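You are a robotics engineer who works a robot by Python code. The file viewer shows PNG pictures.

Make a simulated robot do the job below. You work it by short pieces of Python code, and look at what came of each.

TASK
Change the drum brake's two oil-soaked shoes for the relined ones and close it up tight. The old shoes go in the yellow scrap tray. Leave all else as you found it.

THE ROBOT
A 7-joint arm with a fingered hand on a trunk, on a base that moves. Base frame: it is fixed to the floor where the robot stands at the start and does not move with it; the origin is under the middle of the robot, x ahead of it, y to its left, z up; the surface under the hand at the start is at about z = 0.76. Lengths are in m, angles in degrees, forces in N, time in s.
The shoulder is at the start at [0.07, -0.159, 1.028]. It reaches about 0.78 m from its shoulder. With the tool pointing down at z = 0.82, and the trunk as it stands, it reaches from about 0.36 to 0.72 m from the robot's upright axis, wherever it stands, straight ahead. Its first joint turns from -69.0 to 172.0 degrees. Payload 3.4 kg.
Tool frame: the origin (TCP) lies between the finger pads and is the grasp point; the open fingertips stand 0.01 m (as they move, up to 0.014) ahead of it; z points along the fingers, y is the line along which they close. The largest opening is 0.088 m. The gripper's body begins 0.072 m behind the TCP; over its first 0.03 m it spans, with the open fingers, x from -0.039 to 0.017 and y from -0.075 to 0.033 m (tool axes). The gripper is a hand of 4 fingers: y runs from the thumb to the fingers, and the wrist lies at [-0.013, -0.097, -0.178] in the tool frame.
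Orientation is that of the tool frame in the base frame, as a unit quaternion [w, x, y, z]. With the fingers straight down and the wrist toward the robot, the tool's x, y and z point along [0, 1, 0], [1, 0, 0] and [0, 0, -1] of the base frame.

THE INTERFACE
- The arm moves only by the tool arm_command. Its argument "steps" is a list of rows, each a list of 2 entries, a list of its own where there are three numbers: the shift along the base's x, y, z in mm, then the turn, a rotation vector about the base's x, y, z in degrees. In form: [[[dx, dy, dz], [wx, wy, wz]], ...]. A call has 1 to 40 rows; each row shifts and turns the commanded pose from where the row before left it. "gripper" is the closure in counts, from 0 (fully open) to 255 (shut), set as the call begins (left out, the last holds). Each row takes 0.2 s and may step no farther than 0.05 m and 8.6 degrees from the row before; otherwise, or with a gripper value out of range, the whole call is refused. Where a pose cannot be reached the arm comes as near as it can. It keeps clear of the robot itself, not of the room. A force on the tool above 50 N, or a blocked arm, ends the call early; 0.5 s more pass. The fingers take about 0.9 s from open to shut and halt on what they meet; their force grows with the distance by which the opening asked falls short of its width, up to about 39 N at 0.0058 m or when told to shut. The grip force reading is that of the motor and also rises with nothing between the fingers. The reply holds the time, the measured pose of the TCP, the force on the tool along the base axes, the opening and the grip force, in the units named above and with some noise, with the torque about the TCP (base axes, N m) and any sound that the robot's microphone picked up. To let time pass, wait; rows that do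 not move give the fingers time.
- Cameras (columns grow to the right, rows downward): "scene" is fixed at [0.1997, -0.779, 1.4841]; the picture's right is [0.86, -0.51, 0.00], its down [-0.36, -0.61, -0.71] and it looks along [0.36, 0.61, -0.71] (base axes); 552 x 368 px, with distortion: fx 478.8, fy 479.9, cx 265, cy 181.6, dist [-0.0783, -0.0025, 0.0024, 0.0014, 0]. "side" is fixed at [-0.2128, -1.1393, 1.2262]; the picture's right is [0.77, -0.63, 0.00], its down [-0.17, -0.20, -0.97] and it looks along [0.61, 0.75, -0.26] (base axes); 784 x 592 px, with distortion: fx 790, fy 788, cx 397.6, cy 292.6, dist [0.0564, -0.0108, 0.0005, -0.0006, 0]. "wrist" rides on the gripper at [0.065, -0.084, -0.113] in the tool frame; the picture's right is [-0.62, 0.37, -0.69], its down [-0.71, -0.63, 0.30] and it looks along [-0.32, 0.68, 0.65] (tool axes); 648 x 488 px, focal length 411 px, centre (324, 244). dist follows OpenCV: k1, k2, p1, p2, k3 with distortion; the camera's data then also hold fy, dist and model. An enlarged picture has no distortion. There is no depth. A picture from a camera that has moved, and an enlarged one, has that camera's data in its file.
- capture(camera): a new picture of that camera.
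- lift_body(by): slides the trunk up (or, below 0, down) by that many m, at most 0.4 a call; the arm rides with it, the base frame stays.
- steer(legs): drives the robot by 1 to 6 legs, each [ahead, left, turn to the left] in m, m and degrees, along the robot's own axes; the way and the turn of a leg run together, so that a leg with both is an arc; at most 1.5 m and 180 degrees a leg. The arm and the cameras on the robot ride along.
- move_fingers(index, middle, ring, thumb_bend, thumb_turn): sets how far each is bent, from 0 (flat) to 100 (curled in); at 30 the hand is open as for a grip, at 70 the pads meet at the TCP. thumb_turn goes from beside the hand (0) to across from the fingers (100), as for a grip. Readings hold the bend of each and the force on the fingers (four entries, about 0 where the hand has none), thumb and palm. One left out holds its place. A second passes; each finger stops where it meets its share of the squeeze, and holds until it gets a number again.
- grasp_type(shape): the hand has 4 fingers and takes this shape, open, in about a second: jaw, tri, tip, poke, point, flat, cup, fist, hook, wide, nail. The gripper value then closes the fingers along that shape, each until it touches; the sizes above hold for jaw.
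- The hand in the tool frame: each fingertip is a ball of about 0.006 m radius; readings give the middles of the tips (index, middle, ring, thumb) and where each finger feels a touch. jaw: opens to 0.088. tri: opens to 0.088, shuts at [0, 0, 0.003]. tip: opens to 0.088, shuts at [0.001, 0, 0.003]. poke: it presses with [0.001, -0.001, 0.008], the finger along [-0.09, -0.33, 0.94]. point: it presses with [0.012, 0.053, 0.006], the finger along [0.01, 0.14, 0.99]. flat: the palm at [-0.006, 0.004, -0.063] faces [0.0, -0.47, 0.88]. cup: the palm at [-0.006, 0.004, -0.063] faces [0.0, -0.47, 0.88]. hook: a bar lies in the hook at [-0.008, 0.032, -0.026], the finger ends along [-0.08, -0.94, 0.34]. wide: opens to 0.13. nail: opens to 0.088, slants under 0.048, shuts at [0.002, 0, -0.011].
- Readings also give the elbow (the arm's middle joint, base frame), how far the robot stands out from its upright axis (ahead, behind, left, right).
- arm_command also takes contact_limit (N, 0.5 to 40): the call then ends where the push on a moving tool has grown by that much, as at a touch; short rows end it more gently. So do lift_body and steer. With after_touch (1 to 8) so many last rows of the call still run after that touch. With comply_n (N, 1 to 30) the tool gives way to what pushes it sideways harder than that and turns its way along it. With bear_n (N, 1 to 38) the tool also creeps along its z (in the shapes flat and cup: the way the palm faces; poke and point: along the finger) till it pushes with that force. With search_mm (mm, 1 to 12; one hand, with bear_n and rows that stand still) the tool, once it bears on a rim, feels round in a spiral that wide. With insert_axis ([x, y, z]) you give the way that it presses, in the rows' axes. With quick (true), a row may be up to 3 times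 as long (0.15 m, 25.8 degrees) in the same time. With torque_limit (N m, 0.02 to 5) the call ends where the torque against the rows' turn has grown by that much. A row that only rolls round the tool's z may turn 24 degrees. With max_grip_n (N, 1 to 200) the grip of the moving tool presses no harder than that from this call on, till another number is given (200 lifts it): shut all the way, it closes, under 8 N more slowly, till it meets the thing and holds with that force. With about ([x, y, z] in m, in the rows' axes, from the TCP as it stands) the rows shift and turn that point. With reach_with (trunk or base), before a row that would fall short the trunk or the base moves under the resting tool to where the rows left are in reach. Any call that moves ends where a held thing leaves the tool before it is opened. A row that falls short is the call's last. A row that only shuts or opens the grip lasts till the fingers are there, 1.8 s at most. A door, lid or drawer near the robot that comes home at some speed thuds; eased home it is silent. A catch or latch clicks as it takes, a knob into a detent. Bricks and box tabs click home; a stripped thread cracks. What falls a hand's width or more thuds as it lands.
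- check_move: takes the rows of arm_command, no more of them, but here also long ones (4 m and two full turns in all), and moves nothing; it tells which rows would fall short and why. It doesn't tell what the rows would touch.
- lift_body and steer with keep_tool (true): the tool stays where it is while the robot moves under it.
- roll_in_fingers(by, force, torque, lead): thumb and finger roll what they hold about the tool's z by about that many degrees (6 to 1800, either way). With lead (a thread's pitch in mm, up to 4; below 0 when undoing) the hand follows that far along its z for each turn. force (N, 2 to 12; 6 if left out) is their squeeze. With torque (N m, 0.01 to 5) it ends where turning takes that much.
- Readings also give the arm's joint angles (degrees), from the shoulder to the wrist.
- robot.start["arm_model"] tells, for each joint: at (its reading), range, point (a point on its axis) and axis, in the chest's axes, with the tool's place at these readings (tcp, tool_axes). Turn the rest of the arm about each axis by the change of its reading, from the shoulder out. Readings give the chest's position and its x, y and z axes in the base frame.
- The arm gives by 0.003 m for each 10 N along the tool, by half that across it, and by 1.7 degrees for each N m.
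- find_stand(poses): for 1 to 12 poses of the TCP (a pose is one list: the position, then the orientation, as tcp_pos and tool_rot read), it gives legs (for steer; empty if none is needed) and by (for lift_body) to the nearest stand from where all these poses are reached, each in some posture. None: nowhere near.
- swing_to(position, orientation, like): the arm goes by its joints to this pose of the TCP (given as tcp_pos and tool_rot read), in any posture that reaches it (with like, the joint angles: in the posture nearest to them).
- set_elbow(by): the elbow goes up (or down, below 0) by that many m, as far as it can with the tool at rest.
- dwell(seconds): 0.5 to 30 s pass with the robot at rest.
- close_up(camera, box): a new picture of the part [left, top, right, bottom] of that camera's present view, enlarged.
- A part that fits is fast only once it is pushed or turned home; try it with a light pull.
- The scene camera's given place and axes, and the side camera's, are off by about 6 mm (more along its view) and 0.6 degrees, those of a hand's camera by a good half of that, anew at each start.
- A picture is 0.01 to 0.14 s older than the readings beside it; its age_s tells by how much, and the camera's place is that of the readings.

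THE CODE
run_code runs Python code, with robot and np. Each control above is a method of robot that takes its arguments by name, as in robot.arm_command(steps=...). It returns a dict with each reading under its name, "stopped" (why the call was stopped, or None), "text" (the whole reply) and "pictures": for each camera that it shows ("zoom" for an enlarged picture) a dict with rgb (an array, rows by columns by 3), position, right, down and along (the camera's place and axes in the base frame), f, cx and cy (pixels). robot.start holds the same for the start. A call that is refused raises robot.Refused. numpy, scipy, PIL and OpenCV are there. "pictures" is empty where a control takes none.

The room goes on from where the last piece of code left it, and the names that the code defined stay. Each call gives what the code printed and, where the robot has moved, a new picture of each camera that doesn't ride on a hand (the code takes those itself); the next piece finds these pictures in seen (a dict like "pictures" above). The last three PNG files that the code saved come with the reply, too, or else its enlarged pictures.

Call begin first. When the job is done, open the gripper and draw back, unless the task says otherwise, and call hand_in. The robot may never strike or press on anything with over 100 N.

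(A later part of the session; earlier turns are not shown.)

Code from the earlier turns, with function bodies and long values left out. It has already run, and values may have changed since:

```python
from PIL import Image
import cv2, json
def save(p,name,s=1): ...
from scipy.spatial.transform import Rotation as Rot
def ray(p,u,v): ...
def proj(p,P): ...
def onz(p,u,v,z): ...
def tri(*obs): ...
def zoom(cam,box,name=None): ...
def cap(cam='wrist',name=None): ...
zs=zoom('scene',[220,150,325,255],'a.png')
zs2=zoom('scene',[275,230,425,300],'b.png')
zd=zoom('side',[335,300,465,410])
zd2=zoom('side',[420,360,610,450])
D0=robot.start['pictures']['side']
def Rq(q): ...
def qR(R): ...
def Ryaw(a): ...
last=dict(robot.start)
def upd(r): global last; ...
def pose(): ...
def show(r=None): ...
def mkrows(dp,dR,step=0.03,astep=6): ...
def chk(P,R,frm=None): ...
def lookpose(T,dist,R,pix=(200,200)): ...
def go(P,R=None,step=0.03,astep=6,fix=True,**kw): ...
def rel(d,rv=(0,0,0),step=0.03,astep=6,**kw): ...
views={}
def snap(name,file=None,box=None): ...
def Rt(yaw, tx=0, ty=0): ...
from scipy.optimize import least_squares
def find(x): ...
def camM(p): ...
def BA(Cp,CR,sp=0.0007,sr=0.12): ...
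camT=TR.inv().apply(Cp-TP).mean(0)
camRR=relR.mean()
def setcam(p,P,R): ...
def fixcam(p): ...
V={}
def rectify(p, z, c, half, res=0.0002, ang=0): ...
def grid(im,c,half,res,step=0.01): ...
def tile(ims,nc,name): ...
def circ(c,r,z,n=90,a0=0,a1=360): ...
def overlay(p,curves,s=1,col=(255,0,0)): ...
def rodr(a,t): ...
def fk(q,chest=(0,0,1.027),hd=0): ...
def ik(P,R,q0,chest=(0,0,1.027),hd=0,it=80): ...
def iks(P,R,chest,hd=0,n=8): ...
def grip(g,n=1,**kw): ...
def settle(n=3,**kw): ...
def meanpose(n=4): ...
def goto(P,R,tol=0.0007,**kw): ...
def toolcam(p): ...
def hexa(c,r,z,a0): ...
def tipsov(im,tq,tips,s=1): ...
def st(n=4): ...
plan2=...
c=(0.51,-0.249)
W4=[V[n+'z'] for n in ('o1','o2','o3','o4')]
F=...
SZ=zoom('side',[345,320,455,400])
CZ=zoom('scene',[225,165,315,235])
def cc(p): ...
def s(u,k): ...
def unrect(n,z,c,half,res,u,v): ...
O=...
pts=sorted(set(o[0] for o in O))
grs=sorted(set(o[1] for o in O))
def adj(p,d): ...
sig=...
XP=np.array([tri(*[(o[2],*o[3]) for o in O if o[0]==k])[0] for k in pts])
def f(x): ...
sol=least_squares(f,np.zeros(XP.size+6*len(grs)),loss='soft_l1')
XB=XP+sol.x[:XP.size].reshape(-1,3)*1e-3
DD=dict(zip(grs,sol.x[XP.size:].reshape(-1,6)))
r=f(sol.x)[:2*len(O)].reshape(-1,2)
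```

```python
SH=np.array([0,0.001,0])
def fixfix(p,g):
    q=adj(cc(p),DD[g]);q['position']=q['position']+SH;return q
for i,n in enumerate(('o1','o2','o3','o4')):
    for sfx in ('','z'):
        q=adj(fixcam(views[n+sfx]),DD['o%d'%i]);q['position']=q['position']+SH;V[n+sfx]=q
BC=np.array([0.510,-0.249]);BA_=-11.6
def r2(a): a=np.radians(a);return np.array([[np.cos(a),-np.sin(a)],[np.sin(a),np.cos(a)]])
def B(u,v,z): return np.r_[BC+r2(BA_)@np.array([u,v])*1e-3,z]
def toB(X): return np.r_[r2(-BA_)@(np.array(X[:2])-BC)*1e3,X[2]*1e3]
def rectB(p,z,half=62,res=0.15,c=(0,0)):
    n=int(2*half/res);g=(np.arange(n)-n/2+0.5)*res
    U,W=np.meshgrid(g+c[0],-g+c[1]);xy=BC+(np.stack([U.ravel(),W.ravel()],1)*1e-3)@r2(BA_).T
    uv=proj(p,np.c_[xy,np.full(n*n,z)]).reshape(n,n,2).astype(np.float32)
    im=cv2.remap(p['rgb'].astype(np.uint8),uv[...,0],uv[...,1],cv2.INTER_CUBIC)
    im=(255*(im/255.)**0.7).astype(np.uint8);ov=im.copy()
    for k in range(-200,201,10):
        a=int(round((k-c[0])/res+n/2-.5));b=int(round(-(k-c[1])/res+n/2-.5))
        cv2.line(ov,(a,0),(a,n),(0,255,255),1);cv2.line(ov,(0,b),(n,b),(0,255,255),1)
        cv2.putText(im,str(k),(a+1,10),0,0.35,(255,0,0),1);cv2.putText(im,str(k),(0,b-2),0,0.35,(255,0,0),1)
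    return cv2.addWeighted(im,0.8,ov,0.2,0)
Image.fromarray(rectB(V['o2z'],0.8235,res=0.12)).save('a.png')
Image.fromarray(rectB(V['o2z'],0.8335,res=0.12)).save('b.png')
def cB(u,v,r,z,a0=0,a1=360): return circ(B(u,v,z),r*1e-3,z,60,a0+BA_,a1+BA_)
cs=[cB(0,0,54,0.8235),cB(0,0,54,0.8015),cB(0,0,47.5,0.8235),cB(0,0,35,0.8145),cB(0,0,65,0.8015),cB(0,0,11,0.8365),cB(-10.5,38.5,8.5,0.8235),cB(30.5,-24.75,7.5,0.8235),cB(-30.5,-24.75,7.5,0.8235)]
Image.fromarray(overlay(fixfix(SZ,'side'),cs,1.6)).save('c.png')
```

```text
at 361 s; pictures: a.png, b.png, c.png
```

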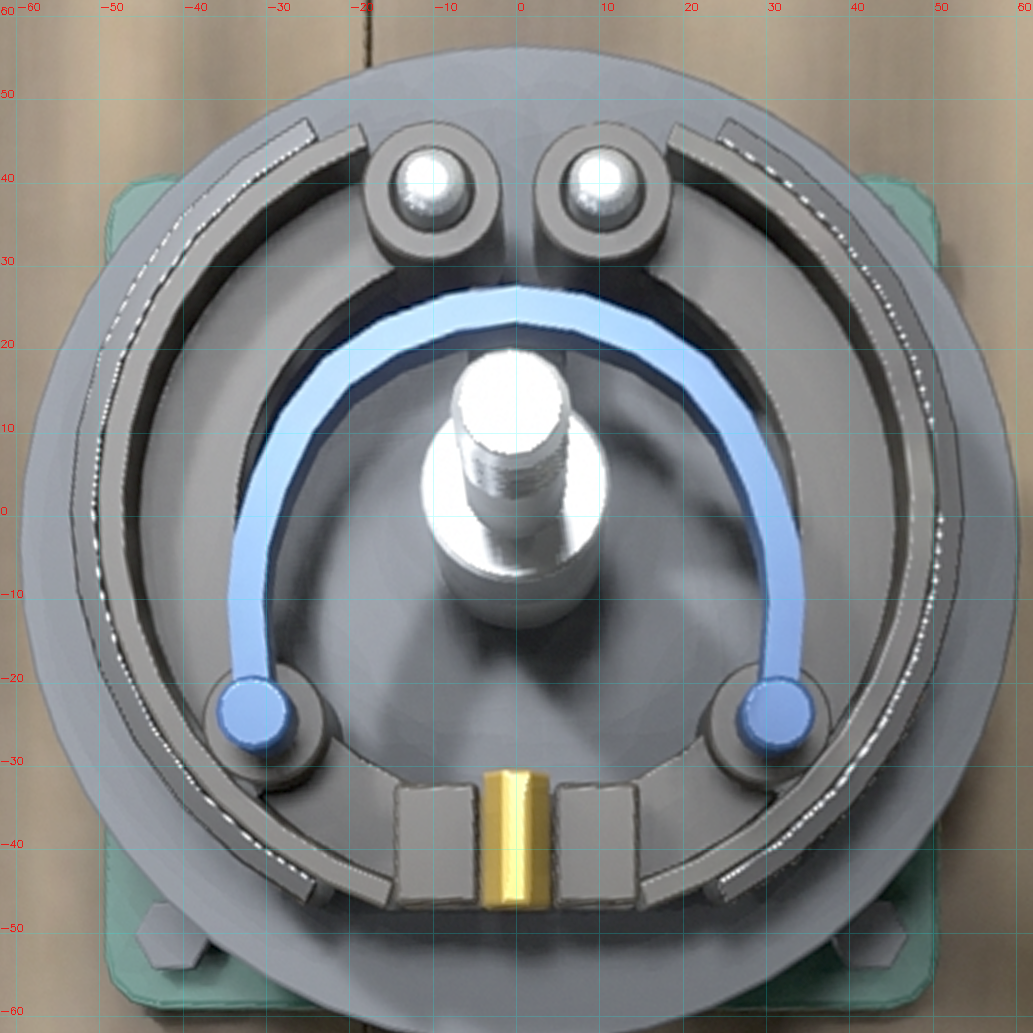

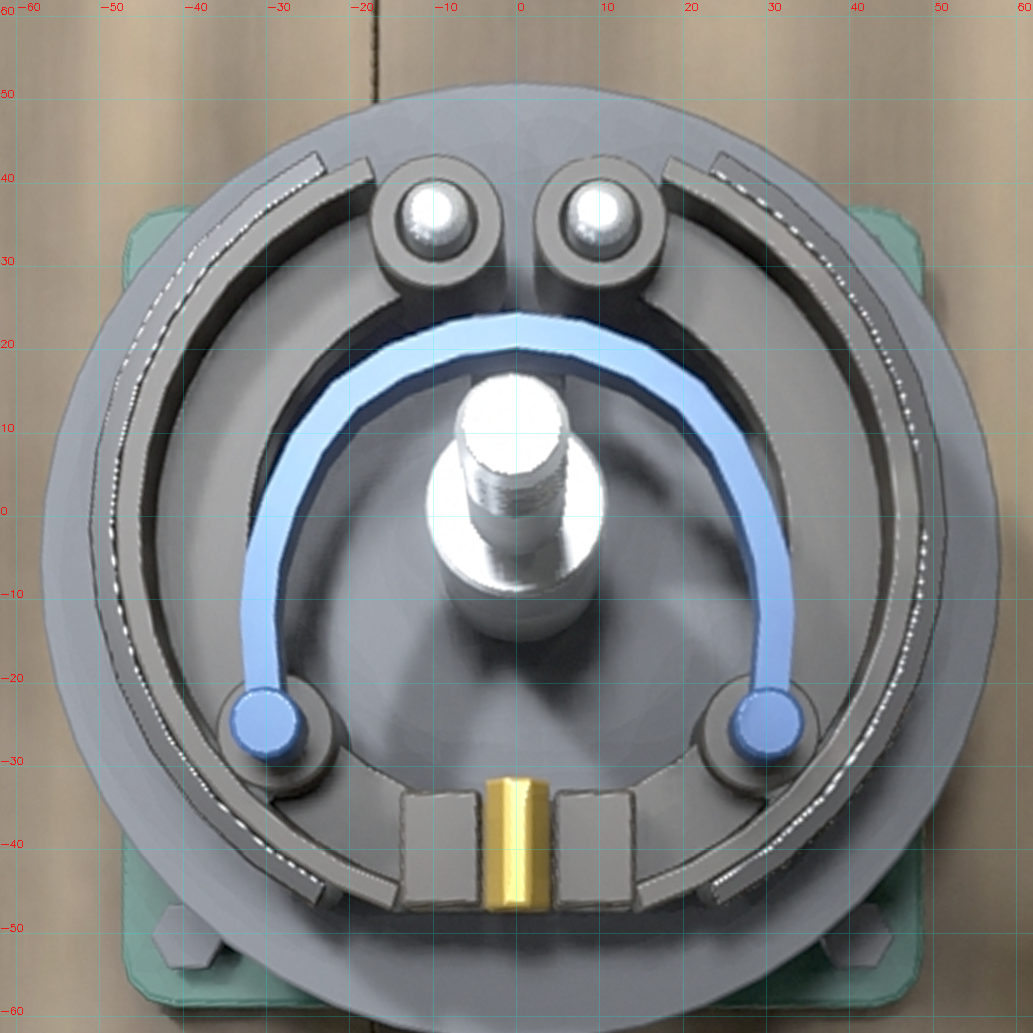

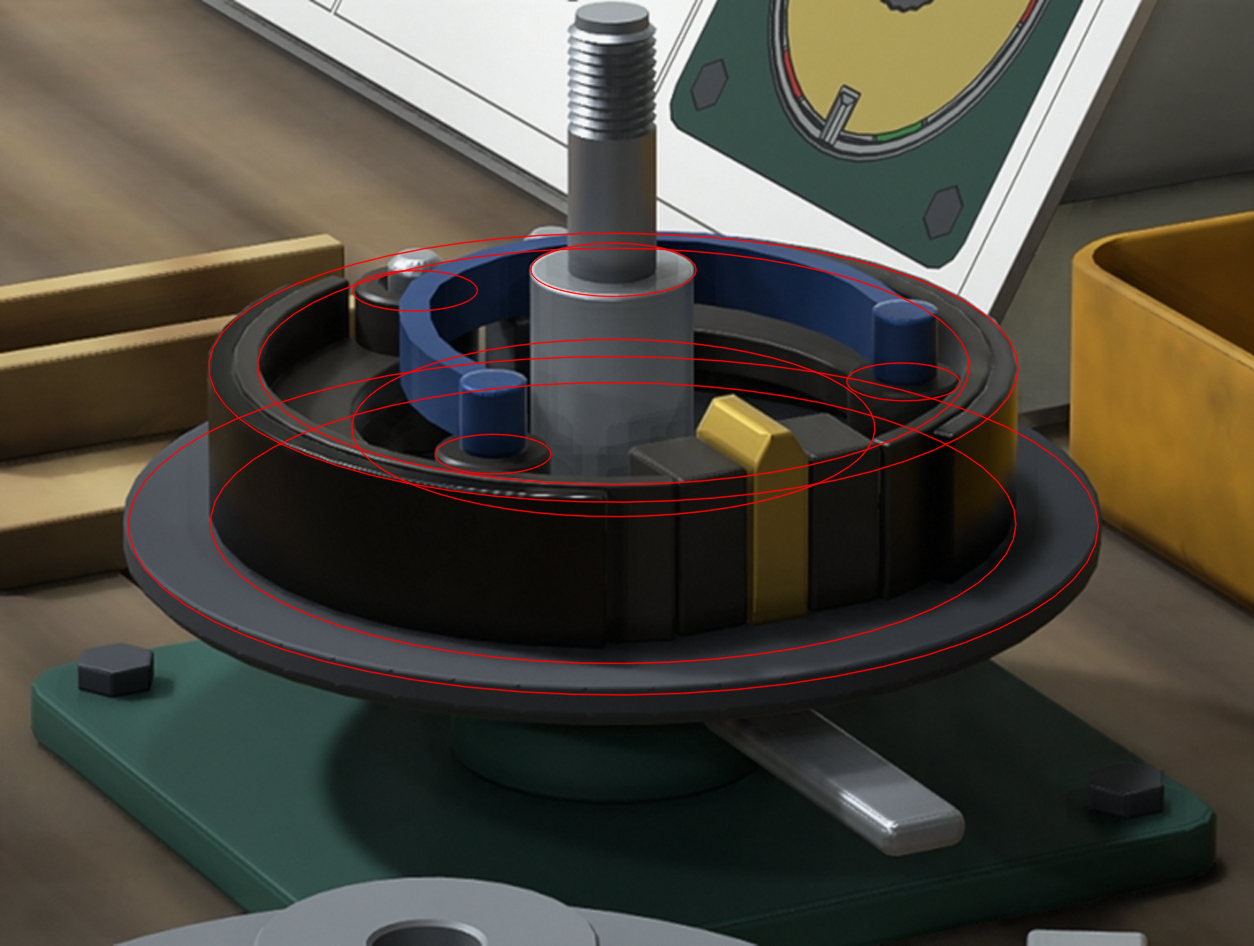

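```python
tile([rectB(V[n],0.786,half=60,res=0.2,c=(5,145)) for n in ('v1a','v3a','v8a','v4a')],2,'a.png')
print(chk(B(0,-8,0.90),Ryaw(-11.6)))
print(last['joint angles'])
```

```text
every row is in reach
fingertips at the last pose, as now bent (base frame): [[0.547, -0.257, 0.896], [0.544, -0.27, 0.897], [0.497, -0.275, 0.948], [0.467, -0.248, 0.897]]
[169.7, -19.4, -21.5, 120.5, -111.0, 56.1, 81.7]
at 361 s; pictures: scene, side, a.png
```

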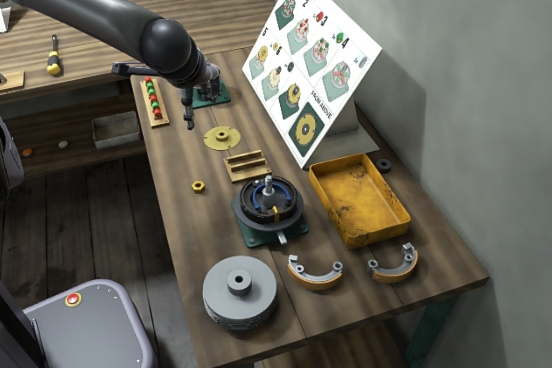

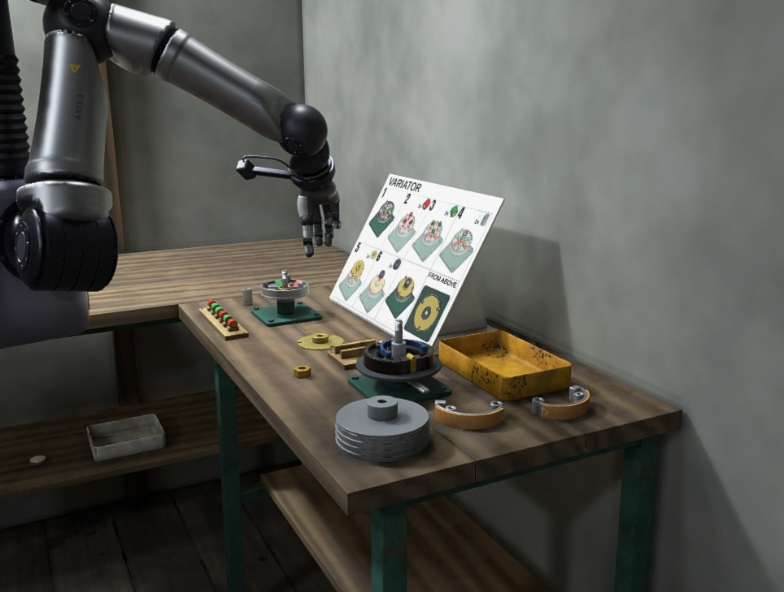

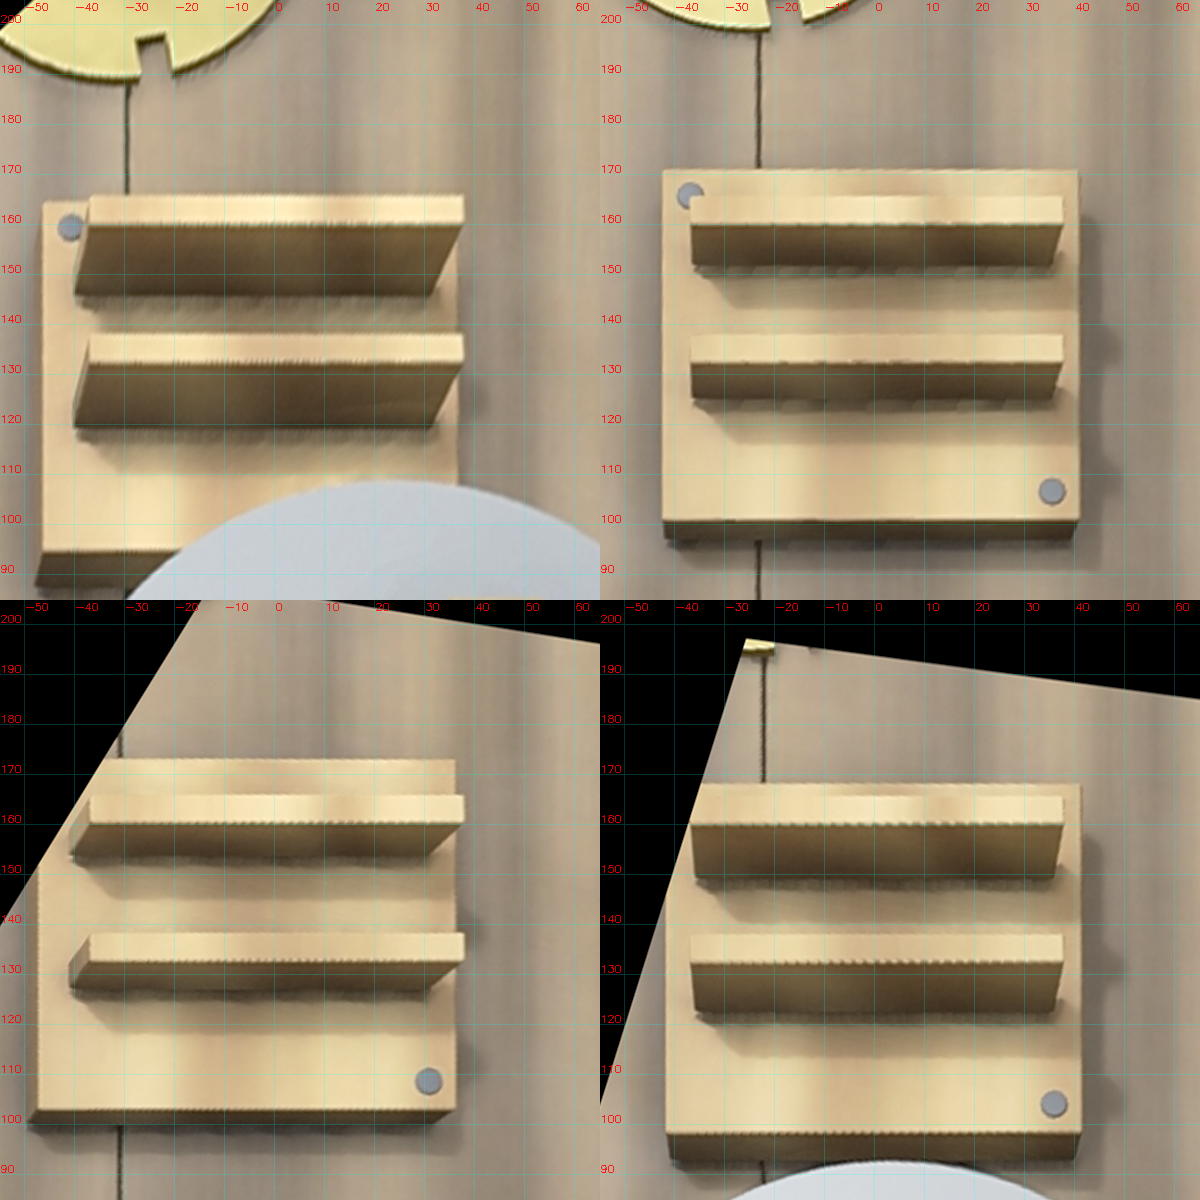

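```python
def chkpath(poses):
    p,r=pose();rows=[]
    for P,R in poses:
        rows.append([[float(x) for x in (np.array(P)-p)*1000],[float(x) for x in (R*r.inv()).as_rotvec(degrees=True)]]);p,r=np.array(P),R
    return robot.check_move(steps=rows)['text'].split('\nfingertips')[0]
RB=Ryaw(-11.6)
print(chkpath([(B(0,-8,0.92),RB),(B(0,-8,0.834),RB),(B(0,-8,0.90),RB),(B(0,138,0.90),RB),(B(0,138,0.795),RB)]))
for cz in (1.027,1.12,1.2):
  for P in (B(0,-8,0.834),B(0,138,0.795),B(-50,0,0.82),B(50,0,0.82)):
    s_=iks(P,RB,(0,0,cz))
    print(cz,P,[(list(o[0].round().astype(int).tolist()),int(o[1])) for o in s_[:3]])
```

```text
would fall short: row 4, 5 (row 4: the arm would meet the robot's body; short by 0.082 m and 0.0 degrees; another posture of the arm reaches the last pose; with reach_with the robot looks for a place from which the rows are in reach)
1.027 [ 0.5084 -0.2568  0.834 ] [([99, 74, 76, 115, 58, 64, -118], 28), ([119, 72, 54, 116, -119, -59, 65], 28), ([73, 74, 106, 116, -125, -70, 57], 28)]
1.027 [ 0.5377 -0.1138  0.795 ] [([130, 22, 26, 109, -114, -38, 108], 34), ([136, 5, 13, 109, 66, 22, -58], 27), ([139, -17, -2, 109, 11, 6, 15], 5)]
1.027 [ 0.461  -0.2389  0.82  ] [([150, 3, -14, 127, -19, 15, 19], 16), ([144, -15, -24, 127, 130, -27, -117], 7)]
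1.027 [ 0.559  -0.2591  0.82  ] [([108, 64, 62, 102, 63, 55, -119], 41), ([139, 10, -9, 102, 15, 1, -17], 30), ([139, 11, -9, 102, 47, 1, -51], 30)]
1.12 [ 0.5084 -0.2568  0.834 ] [([133, 28, 1, 111, 27, 21, -45], 32), ([75, 72, 87, 111, 44, 57, -112], 32), ([129, 1, -17, 111, -27, 21, 33], 23)]
1.12 [ 0.5377 -0.1138  0.795 ] [([98, 37, 51, 103, 44, 54, -78], 41), ([63, 45, 96, 103, 32, 71, -101], 41), ([118, 9, 17, 103, 47, 31, -45], 32)]
1.12 [ 0.461  -0.2389  0.82  ] [([82, 76, 74, 122, 37, 58, -102], 21), ([129, -2, -16, 122, -18, 31, 26], 20), ([123, -18, -26, 122, 149, -37, -127], 5)]
1.12 [ 0.559  -0.2591  0.82  ] [([90, 61, 68, 97, 50, 48, -111], 46), ([77, 63, 85, 97, -133, -52, 64], 31), ([122, 1, -16, 97, -38, 15, 46], 24)]
1.2 [ 0.5084 -0.2568  0.834 ] [([110, 47, 22, 103, 28, 33, -66], 40), ([80, 65, 67, 103, 33, 45, -98], 40), ([113, 1, -16, 103, -19, 28, 29], 24)]
1.2 [ 0.5377 -0.1138  0.795 ] [([91, 29, 44, 92, 36, 47, -67], 51), ([82, 35, 57, 92, -147, -52, 104], 17), ([105, -19, -9, 92, 14, 20, 17], 3)]
1.2 [ 0.461  -0.2389  0.82  ] [([113, 40, 13, 113, 14, 38, -44], 31), ([60, 70, 85, 113, 24, 52, -96], 31), ([113, 0, -14, 113, -11, 37, 22], 22)]
1.2 [ 0.559  -0.2591  0.82  ] [([105, 36, 22, 88, 35, 24, -65], 55), ([83, 54, 61, 88, 40, 38, -99], 55), ([109, 20, 3, 88, 11, 17, -21], 42)]
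at 361 s; pictures: scene, side
```

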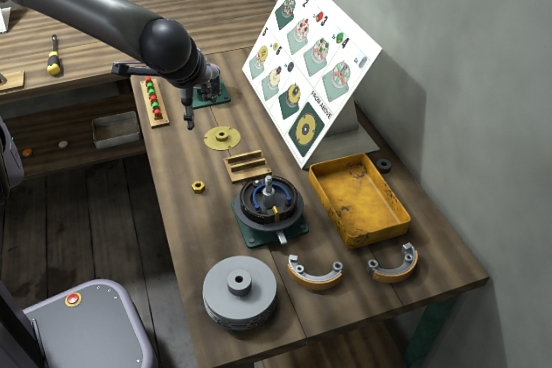

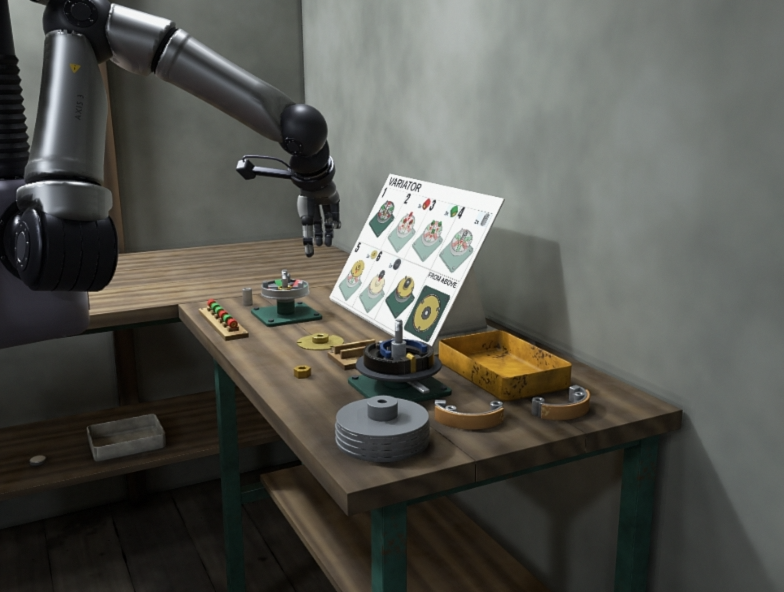

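```python
go([0.46,-0.30,0.99],Ryaw(15));show()
r=upd(robot.lift_body(by=0.14));show();print(r['chest position'],r['joint angles'])
Pt=np.array([0.48,-0.28,1.06])
q,e,m,el=ik(Pt,RB,[100,55,55,103,35,45,-90],r['chest position']);print(q,e,m,el)
r=upd(robot.swing_to(position=Pt.tolist(),orientation=qR(RB),like=q.tolist()));print(r['text'])
print(chkpath([(B(0,-8,0.92),RB),(B(0,-8,0.834),RB),(B(0,-8,0.90),RB),(B(0,138,0.90),RB),(B(0,138,0.795),RB)]))
```

```text
t 362.3 pos [ 0.4578 -0.2992  0.9897] rv [-0.2  0.2 14.9] F [-0.6, -0.2, 0.0] M [0.0, -0.01, 0.03] gap 0.0694 gf 0.0 stop None
t 364.6 pos [ 0.4574 -0.3     1.1278] rv [-0.2  0.2 14.9] F [0.4, 0.7, 0.1] M [0.0, -0.01, -0.02] gap 0.0694 gf 0.1 stop None
[0.0004, -0.0005, 1.1667] [160.5, -8.2, -41.5, 110.5, -115.6, 52.0, 91.5]
[ 123.7033   80.3445   67.3685  118.8781   71.2945   72.89   -127.6487] 5.881392711086897e-16 25.12186509449144 [ 0.137  -0.4292  1.1989]
time_s: 369.2
tcp_pos: [0.4804, -0.28, 1.0602]
tool_rot: [-0.001, 0.775, 0.632, -0.001]
force: [0.1, -1.0, 0.2]
moment: [-0.02, -0.03, 0.0]
finger_gap: 0.0694
grasp_force: 0.1
shape: tri
bend: [39.0, 40.0, 95.0, 38.0, 99.0]
finger forces: [0.0, 0.0, 0.0, 0.1, 0.1, 0.1]
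fingertips: [[0.0072, 0.0391, 0.0042], [-0.0065, 0.0392, 0.0025], [-0.0212, -0.0066, -0.0475], [0.0002, -0.0408, 0.0031]]
joint angles: [129.7, 79.4, 61.2, 118.8, 72.2, 72.3, -127.2]
elbow: [0.1344, -0.4282, 1.2054]
trunk travel left (down, up): [-0.789, 0.051]
robot x, y, heading: [0.0004, -0.0007, -0.0]
stands out: [0.54, 0.225, 0.225, 0.499]
chest position: [0.0009, -0.0027, 1.1655]
chest axes: [[1.0, 0.0, -0.0003], [0.0, 1.0, 0.0016], [0.0003, -0.0016, 1.0]]
every row is in reach
at 369 s; pictures: scene, side
```

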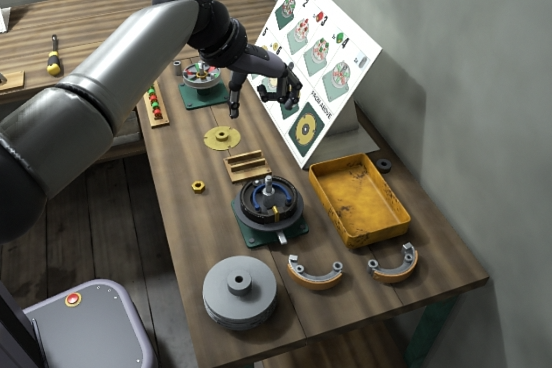

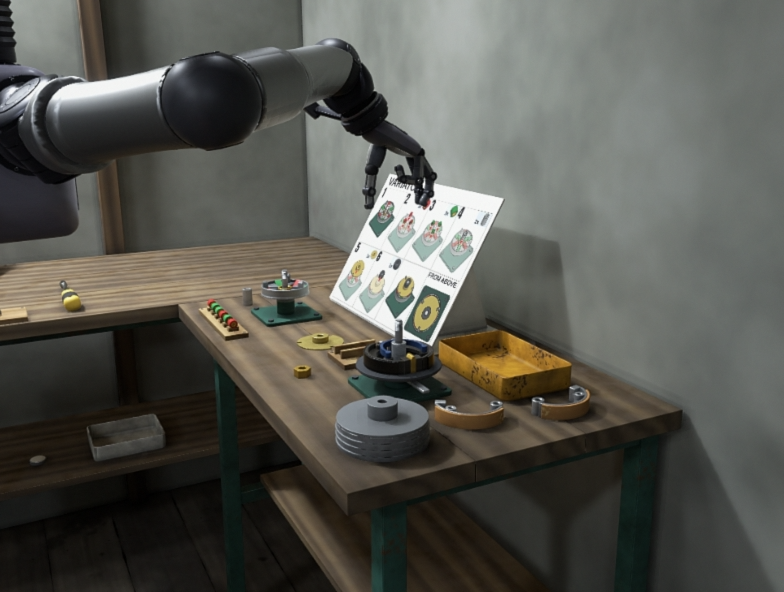

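```python
go([0.48,-0.28,1.0],Ryaw(-39));settle(3);show();print(last['joint angles'])
def toolplane(p,half=80,res=0.3,c=(0,-40)):
    P,R=pose();n=int(2*half/res);g=(np.arange(n)-n/2+0.5)*res
    U,W=np.meshgrid(g+c[0],g+c[1]);X=P+R.apply(np.stack([0*U.ravel(),U.ravel(),W.ravel()],1)*1e-3)
    uv=proj(p,X).reshape(n,n,2).astype(np.float32);im=cv2.remap(p['rgb'].astype(np.uint8),uv[...,0],uv[...,1],cv2.INTER_CUBIC)
    im=(255*(im/255.)**0.6).astype(np.uint8);ov=im.copy()
    for k in range(-200,201,10):
        a=int(round((k-c[0])/res+n/2-.5));b=int(round((k-c[1])/res+n/2-.5))
        cv2.line(ov,(a,0),(a,n),(0,255,255),1);cv2.line(ov,(0,b),(n,b),(0,255,255),1)
        cv2.putText(im,str(k),(a+1,10),0,0.35,(255,0,0),1);cv2.putText(im,str(k),(0,b-2),0,0.35,(255,0,0),1)
    return cv2.addWeighted(im,0.7,ov,0.3,0)
ims=[]
u=proj(D0,pose()[0]+[0,0,0.04])[0]
for g in (240,195,140,30):
    r=grip(g,2);print(g,r['finger_gap'],r['fingertips'])
    ims.append(toolplane(fixfix(zoom('side',[u[0]-80,u[1]-60,u[0]+80,u[1]+60]),'side')))
tile(ims,2,'a.png')
```

```text
t 371.3 pos [ 0.4794 -0.2828  0.9997] rv [  0.2  -0.2 -39.1] F [-0.1, 0.5, -0.9] M [0.01, 0.0, -0.01] gap 0.0694 gf 0.1 stop None
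[123.0, 71.6, 56.4, 120.6, 60.1, 81.3, -90.0]
240 0.0032 [[0.0068, 0.0068, 0.003], [-0.0074, 0.0068, 0.003], [-0.0212, -0.0066, -0.0475], [0.0003, -0.0071, 0.0015]]
195 0.0179 [[0.0071, 0.0154, 0.0031], [-0.0073, 0.0158, 0.0044], [-0.0212, -0.0066, -0.0475], [0.0, -0.0167, 0.0037]]
140 0.0367 [[0.0071, 0.0253, 0.0033], [-0.0076, 0.0262, 0.0042], [-0.0212, -0.0066, -0.0475], [-0.0006, -0.0267, 0.0024]]
30 0.0794 [[0.0074, 0.0452, 0.0042], [-0.0067, 0.0456, 0.0037], [-0.0212, -0.0066, -0.0475], [0.0006, -0.0453, 0.0033]]
at 377 s; pictures: scene, side, a.png
```

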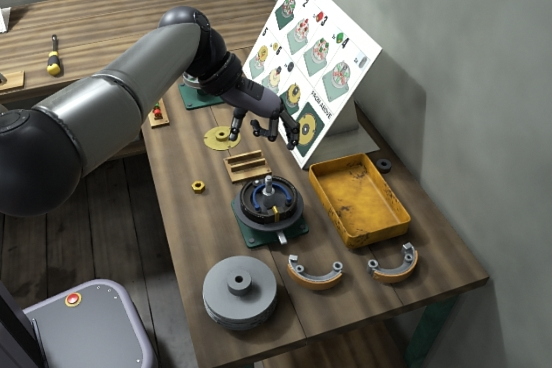

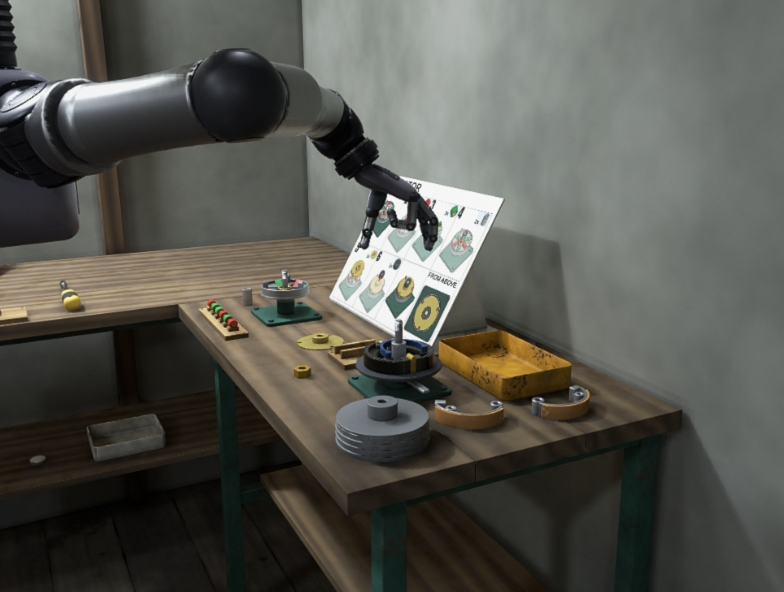

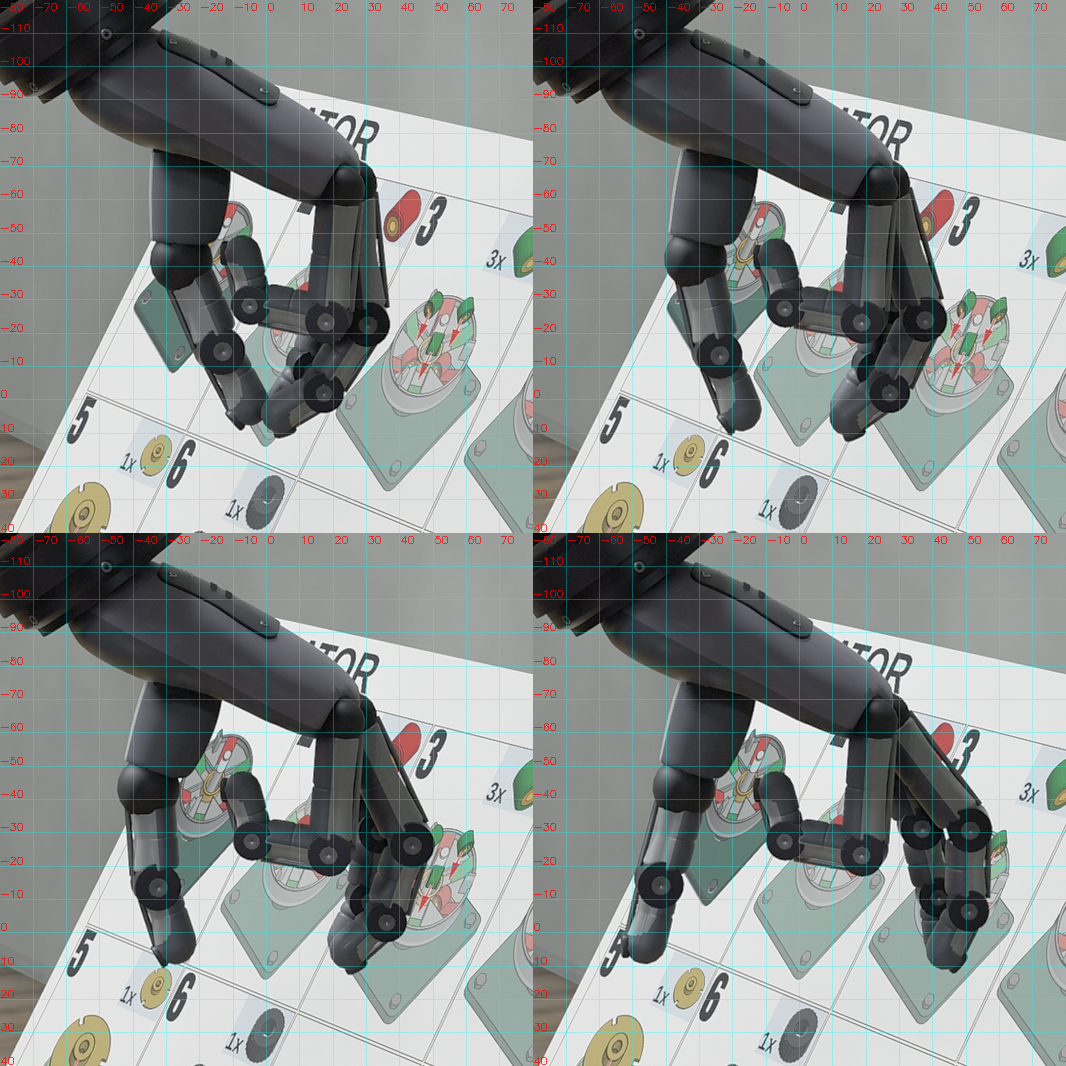

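```python
grip(38,1)
go(B(0,-8,0.93),RB);go(B(0,-8,0.85),RB,step=0.015);settle(2);show();print(last['joint angles'])
def springcurve(z):
    pts=[(30.2,-25),(31.2,-12),(30.6,-4),(27.8,4.5),(21.5,14),(12,19.8),(0,22)]
    pts=pts+[(-a,b) for a,b in pts[-2::-1]];return np.array([[a,b,z] for a,b in pts])
def BM(P): return np.array([B(a,b,z) for a,b,z in P])
brakecs=[cB(0,0,53.7,0.8245),cB(0,0,65,0.8025),cB(0,0,11,0.8370),cB(0,0,4.7,0.8723),cB(-10.2,39,8.2,0.8245),cB(10.2,39,8.2,0.8245),cB(30.2,-25,4.3,0.8345),cB(-30.2,-25,4.3,0.8345),BM(springcurve(0.8345))]
p=snap('s1',box=[120,140,480,460])
im=overlay(fixcam(p),brakecs,2)
Image.fromarray(im).save('a.png')
```

```text
t 381.3 pos [ 0.5075 -0.2552  0.8484] rv [  0.   -0.3 -11.4] F [-0.5, 0.4, 0.5] M [0.02, 0.0, 0.0] gap 0.0764 gf 0.0 stop None
[103.9, 64.6, 47.3, 109.9, 40.9, 45.8, -96.4]
at 381 s; pictures: scene, side, a.png
```

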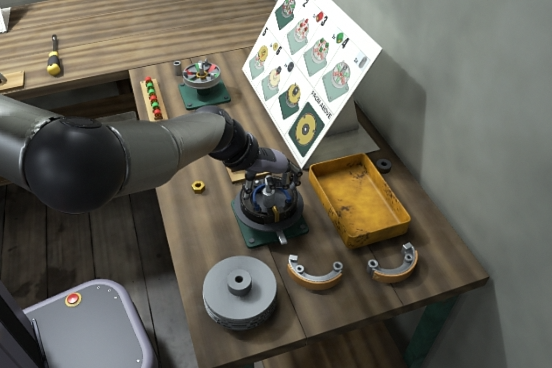

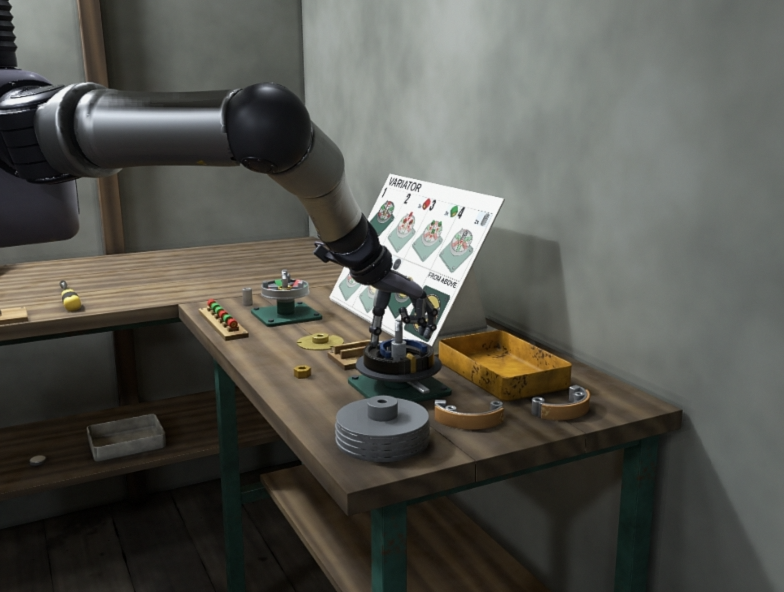

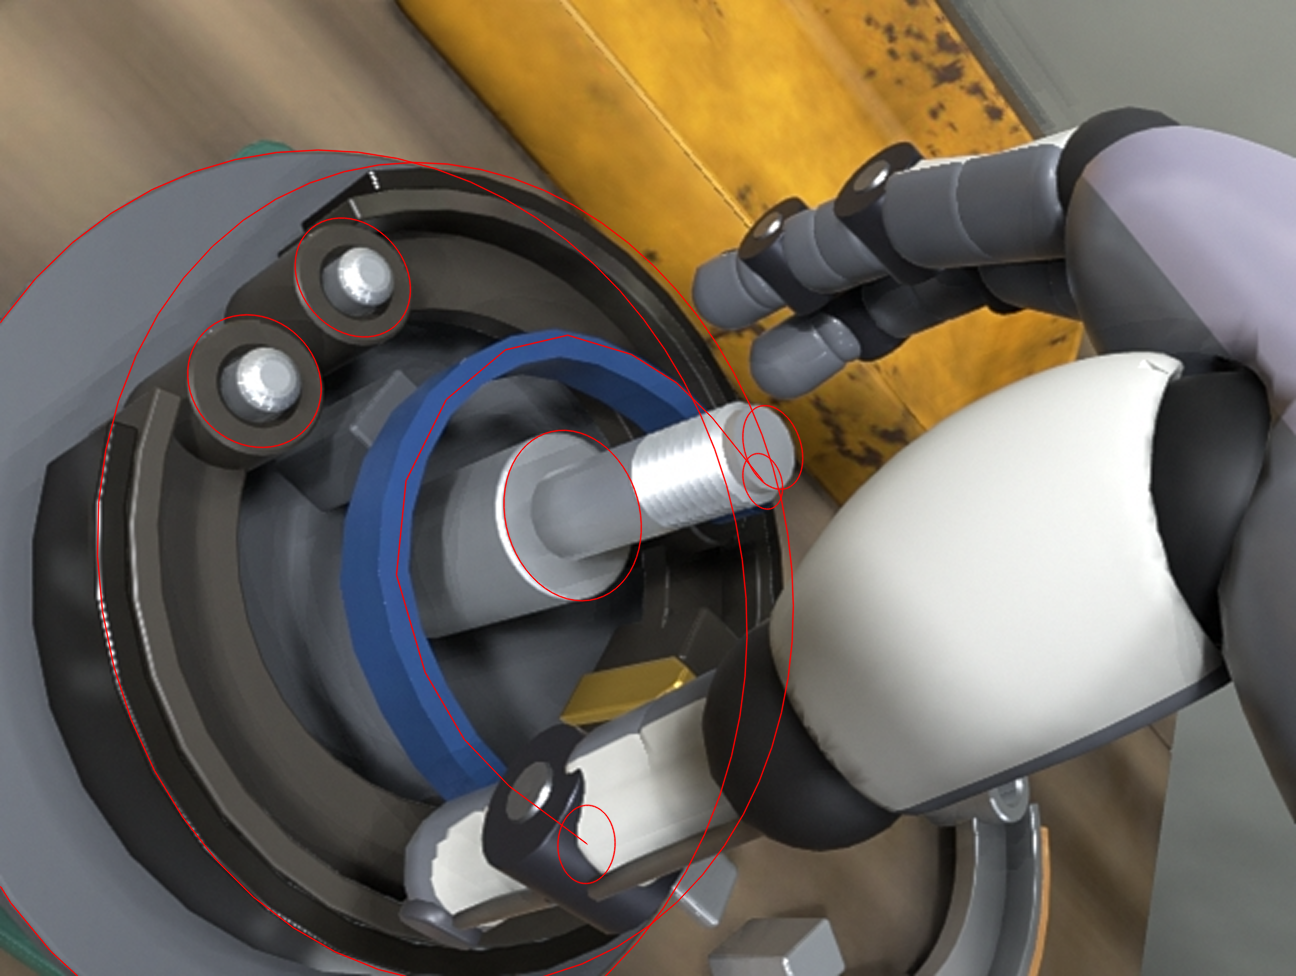

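```python
def truepose(p):
    # tool pose from the wrist camera's reported place
    Rc=Rot.from_matrix(camM(p));Rt_=Rc*camRR.inv();return p['position']-Rt_.apply(camT),Rt_
print(toB(pose()[0]),toB(truepose(p)[0]))
r=go(B(0,-8,0.8338),RB,step=0.002,contact_limit=3);st();print(toB(pose()[0]))
grip(255,2,max_grip_n=7);r=st();print(r['fingertips'],r.get('touch'))
p=snap('s2',box=[120,140,480,460]);print(toB(truepose(p)[0]))
Image.fromarray(overlay(fixcam(p),brakecs,1.5)).save('a.png')
zoom('side',[345,310,455,390],'b.png');
```

```text
[ -1.2023  -6.5761 848.4   ] [ -0.7759  -7.0761 847.9826]
pos [0.5094, -0.2581, 0.8353] rv [  0.1   0.4 -11.8] mF [-0.12, -0.12, -0.05] M [0.02, 0.01, -0.01] gap 0.0764 gf 0.1 ff [0.0, 0.0, 0.0, 0.0, 0.1, 0.1]
[  1.2421  -9.0348 835.3   ]
pos [0.5094, -0.2581, 0.8352] rv [  0.1   0.4 -11.8] mF [0.01, 0.02, 0.16] M [-0.01, 0.01, -0.01] gap 0.0597 gf 7.1 ff [3.2, 3.5, 0.0, 0.0, 6.9, 0.1]
[[0.0074, 0.0349, 0.0027], [-0.0066, 0.0368, 0.0027], [-0.0211, -0.0048, -0.0549], [-0.0002, -0.0391, 0.0019]] [[0.0072, 0.0297, 0.0034], [-0.0067, 0.0317, 0.0024], None, [-0.0002, -0.0339, 0.002]]
[  1.9586  -8.0375 834.7148]
at 387 s; pictures: scene, side, a.png, b.png
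```

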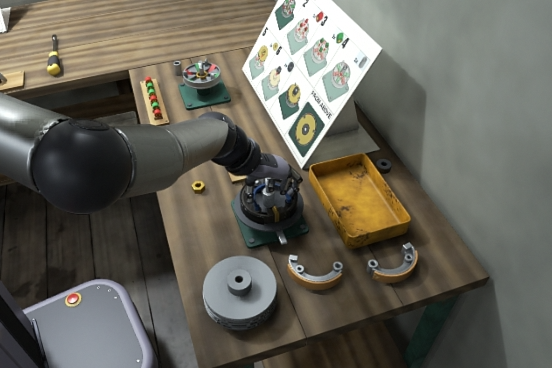

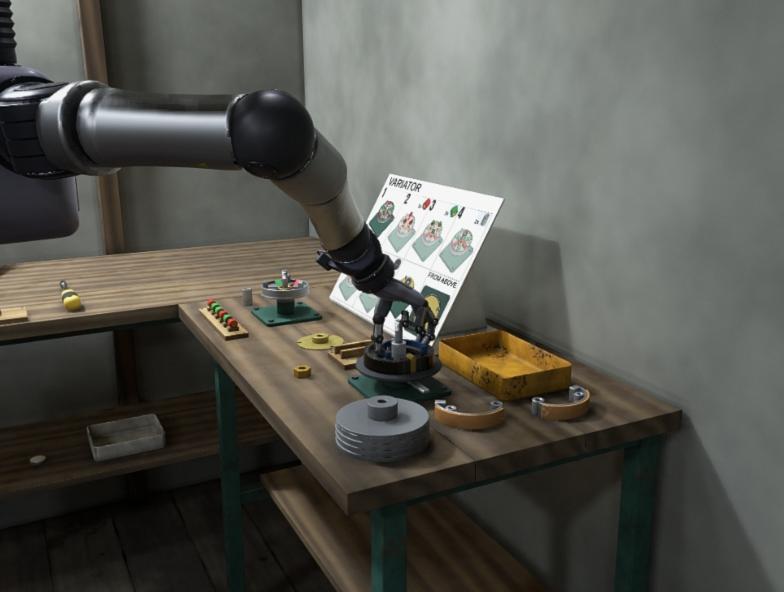

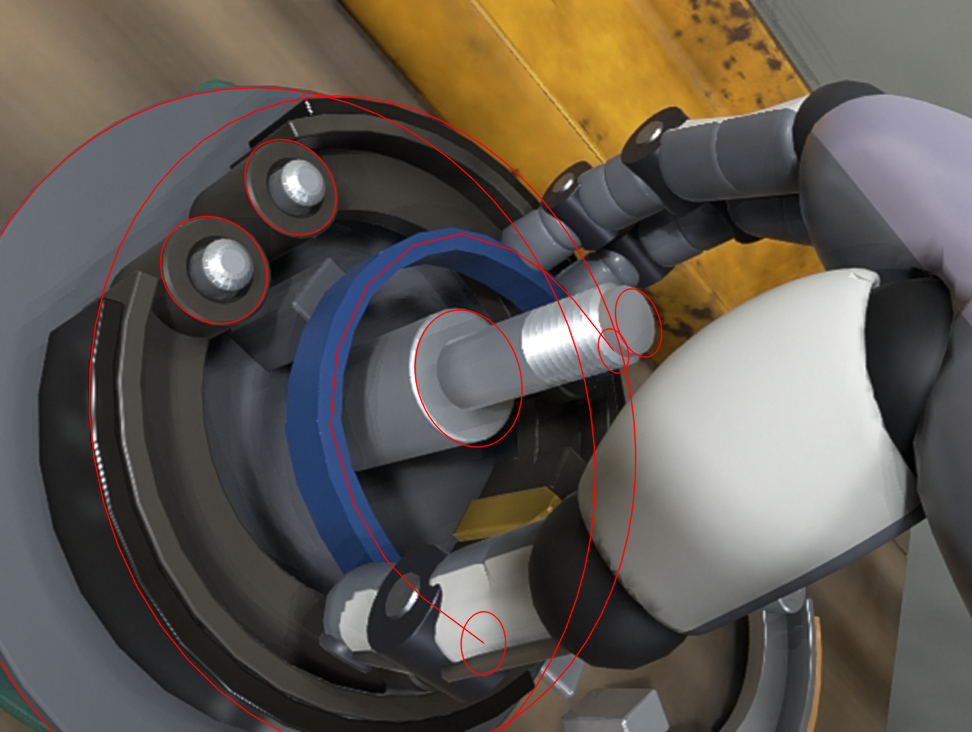

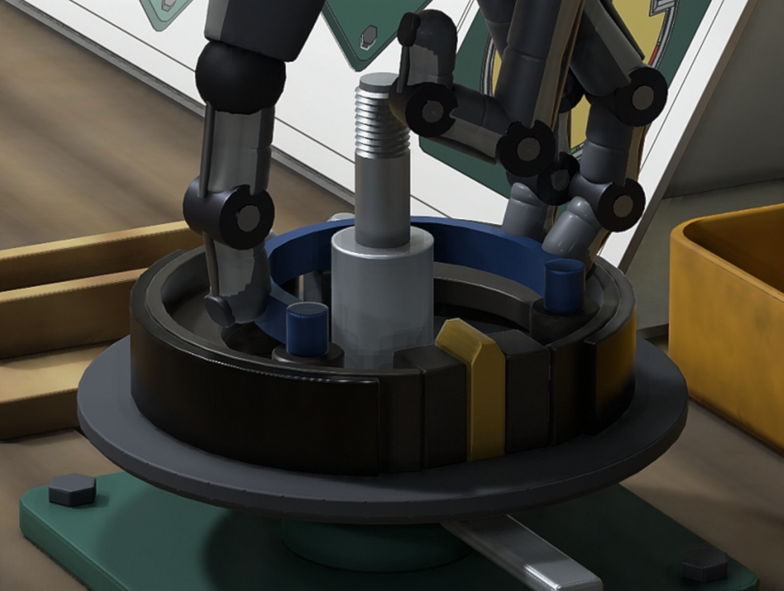

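```python
grip(52,2);rel(np.r_[r2(BA_)@[-0.001,0],-0.002],step=0.001,contact_limit=3);st();print(toB(pose()[0]))
grip(255,2,max_grip_n=12);r=st();print(r['fingertips'],r.get('touch'))
p=snap('s2',box=[120,140,480,460]);print(toB(truepose(p)[0]));SPR0=(pose(),truepose(p))
SB=[345,310,455,390];sprA=zoom('side',SB);sprC=zoom('scene',[225,165,315,235])
for i in range(3):
    rel([0,0,0.002],step=0.001);st()
zoom('side',SB,'b.png');
```

```text
pos [0.508, -0.2564, 0.8333] rv [  0.    0.3 -11.7] mF [-0.32, 0.58, 0.22] M [0.02, 0.0, 0.04] gap 0.0676 gf 0.1 ff [0.0, 0.8, 0.0, 0.0, 0.0, 0.0]
[ -0.4712  -7.651  833.3   ]
pos [0.5087, -0.2565, 0.8335] rv [  0.1   0.4 -11.8] mF [-0.33, 0.23, 0.27] M [-0.02, 0.04, -0.01] gap 0.0606 gf 12.0 ff [5.9, 5.9, 0.0, 0.0, 12.2, 0.0]
[[0.0071, 0.036, 0.0031], [-0.008, 0.0375, 0.0029], [-0.0214, -0.004, -0.0549], [0.0003, -0.0374, 0.0031]] [[0.0059, 0.0329, 0.0026], [-0.0077, 0.0334, 0.0029], None, [-0.0001, -0.0334, 0.0037]]
[  0.932   -7.399  833.2117]
pos [0.5086, -0.2566, 0.8337] rv [  0.1   0.4 -11.8] mF [0.37, 0.53, -0.44] M [0.01, -0.04, 0.0] gap 0.0602 gf 12.3 ff [5.9, 6.2, 0.1, 0.1, 12.2, 0.0]
pos [0.509, -0.2562, 0.8361] rv [  0.1   0.4 -11.8] mF [0.19, 0.14, -0.6] M [-0.02, 0.03, -0.03] gap 0.0602 gf 12.1 ff [6.0, 6.2, 0.0, 0.1, 12.2, 0.1]
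pos [0.5096, -0.256, 0.8383] rv [  0.1   0.4 -11.7] mF [-0.11, -0.35, -0.46] M [-0.02, 0.0, 0.0] gap 0.0602 gf 11.6 ff [5.8, 6.2, 0.0, 0.0, 12.2, 0.0]
at 397 s; pictures: scene, side, b.png
```

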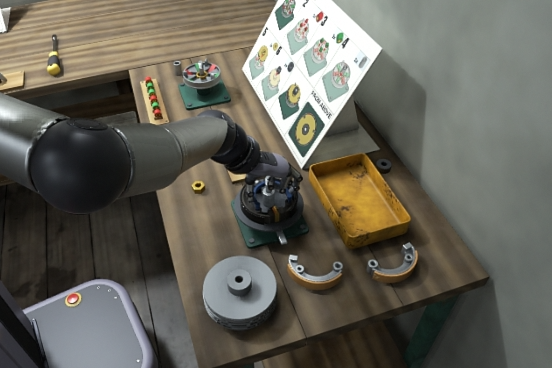

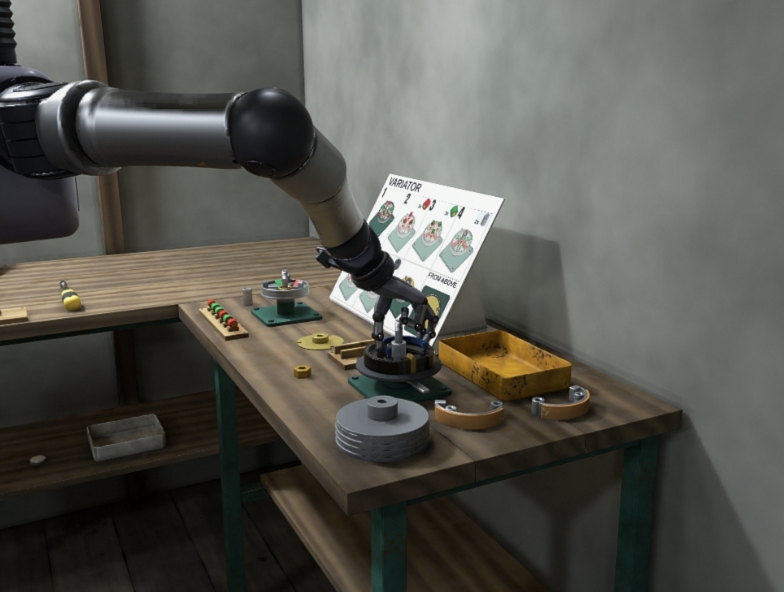

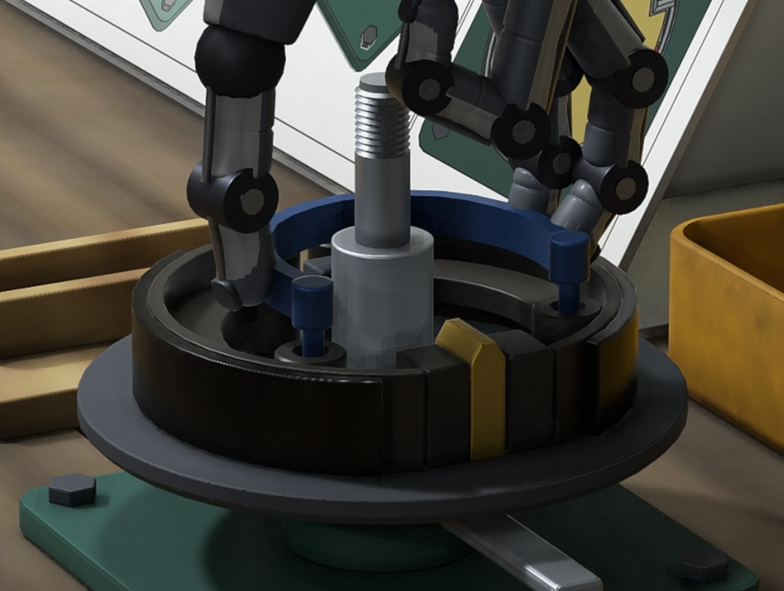

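```python
rel([0,0,0.012],step=0.002,contact_limit=5);st();sprUp=zoom('side',SB,'a.png');print(toB(pose()[0]))
rel([0,0,0.055],step=0.008);show()
rel(np.r_[r2(BA_)@[0,0.146],0],step=0.02);show()
rel([0,0,-0.095],step=0.015);st();print(toB(pose()[0]))
zoom('side',[310,310,420,390],'b.png');snap('s3','c.png',box=[120,140,480,460]);
```

```text
pos [0.5093, -0.2571, 0.8512] rv [  0.1   0.4 -11.8] mF [-0.12, 0.18, -0.43] M [0.02, -0.01, -0.02] gap 0.0602 gf 12.5 ff [5.9, 6.2, 0.1, 0.1, 12.1, 0.1]
[  0.943   -8.0753 851.2   ]
t 401.4 pos [ 0.5079 -0.257   0.9062] rv [  0.    0.3 -11.8] F [0.2, -0.2, -0.4] M [0.0, -0.01, 0.01] gap 0.0602 gf 12.4 stop None
t 403.6 pos [ 0.5381 -0.1121  0.9057] rv [  0.1   0.4 -11.8] F [0.3, 0.3, -0.5] M [-0.03, -0.05, -0.03] gap 0.0602 gf 12.1 stop None
pos [0.5393, -0.112, 0.8114] rv [  0.1   0.4 -11.8] mF [0.16, -0.06, -0.38] M [-0.02, 0.01, 0.0] gap 0.0602 gf 11.6 ff [6.1, 5.6, 0.0, 0.0, 11.4, 0.1]
[  1.1539 140.0934 811.4   ]
at 406 s; pictures: scene, side, a.png, b.png, c.png
```

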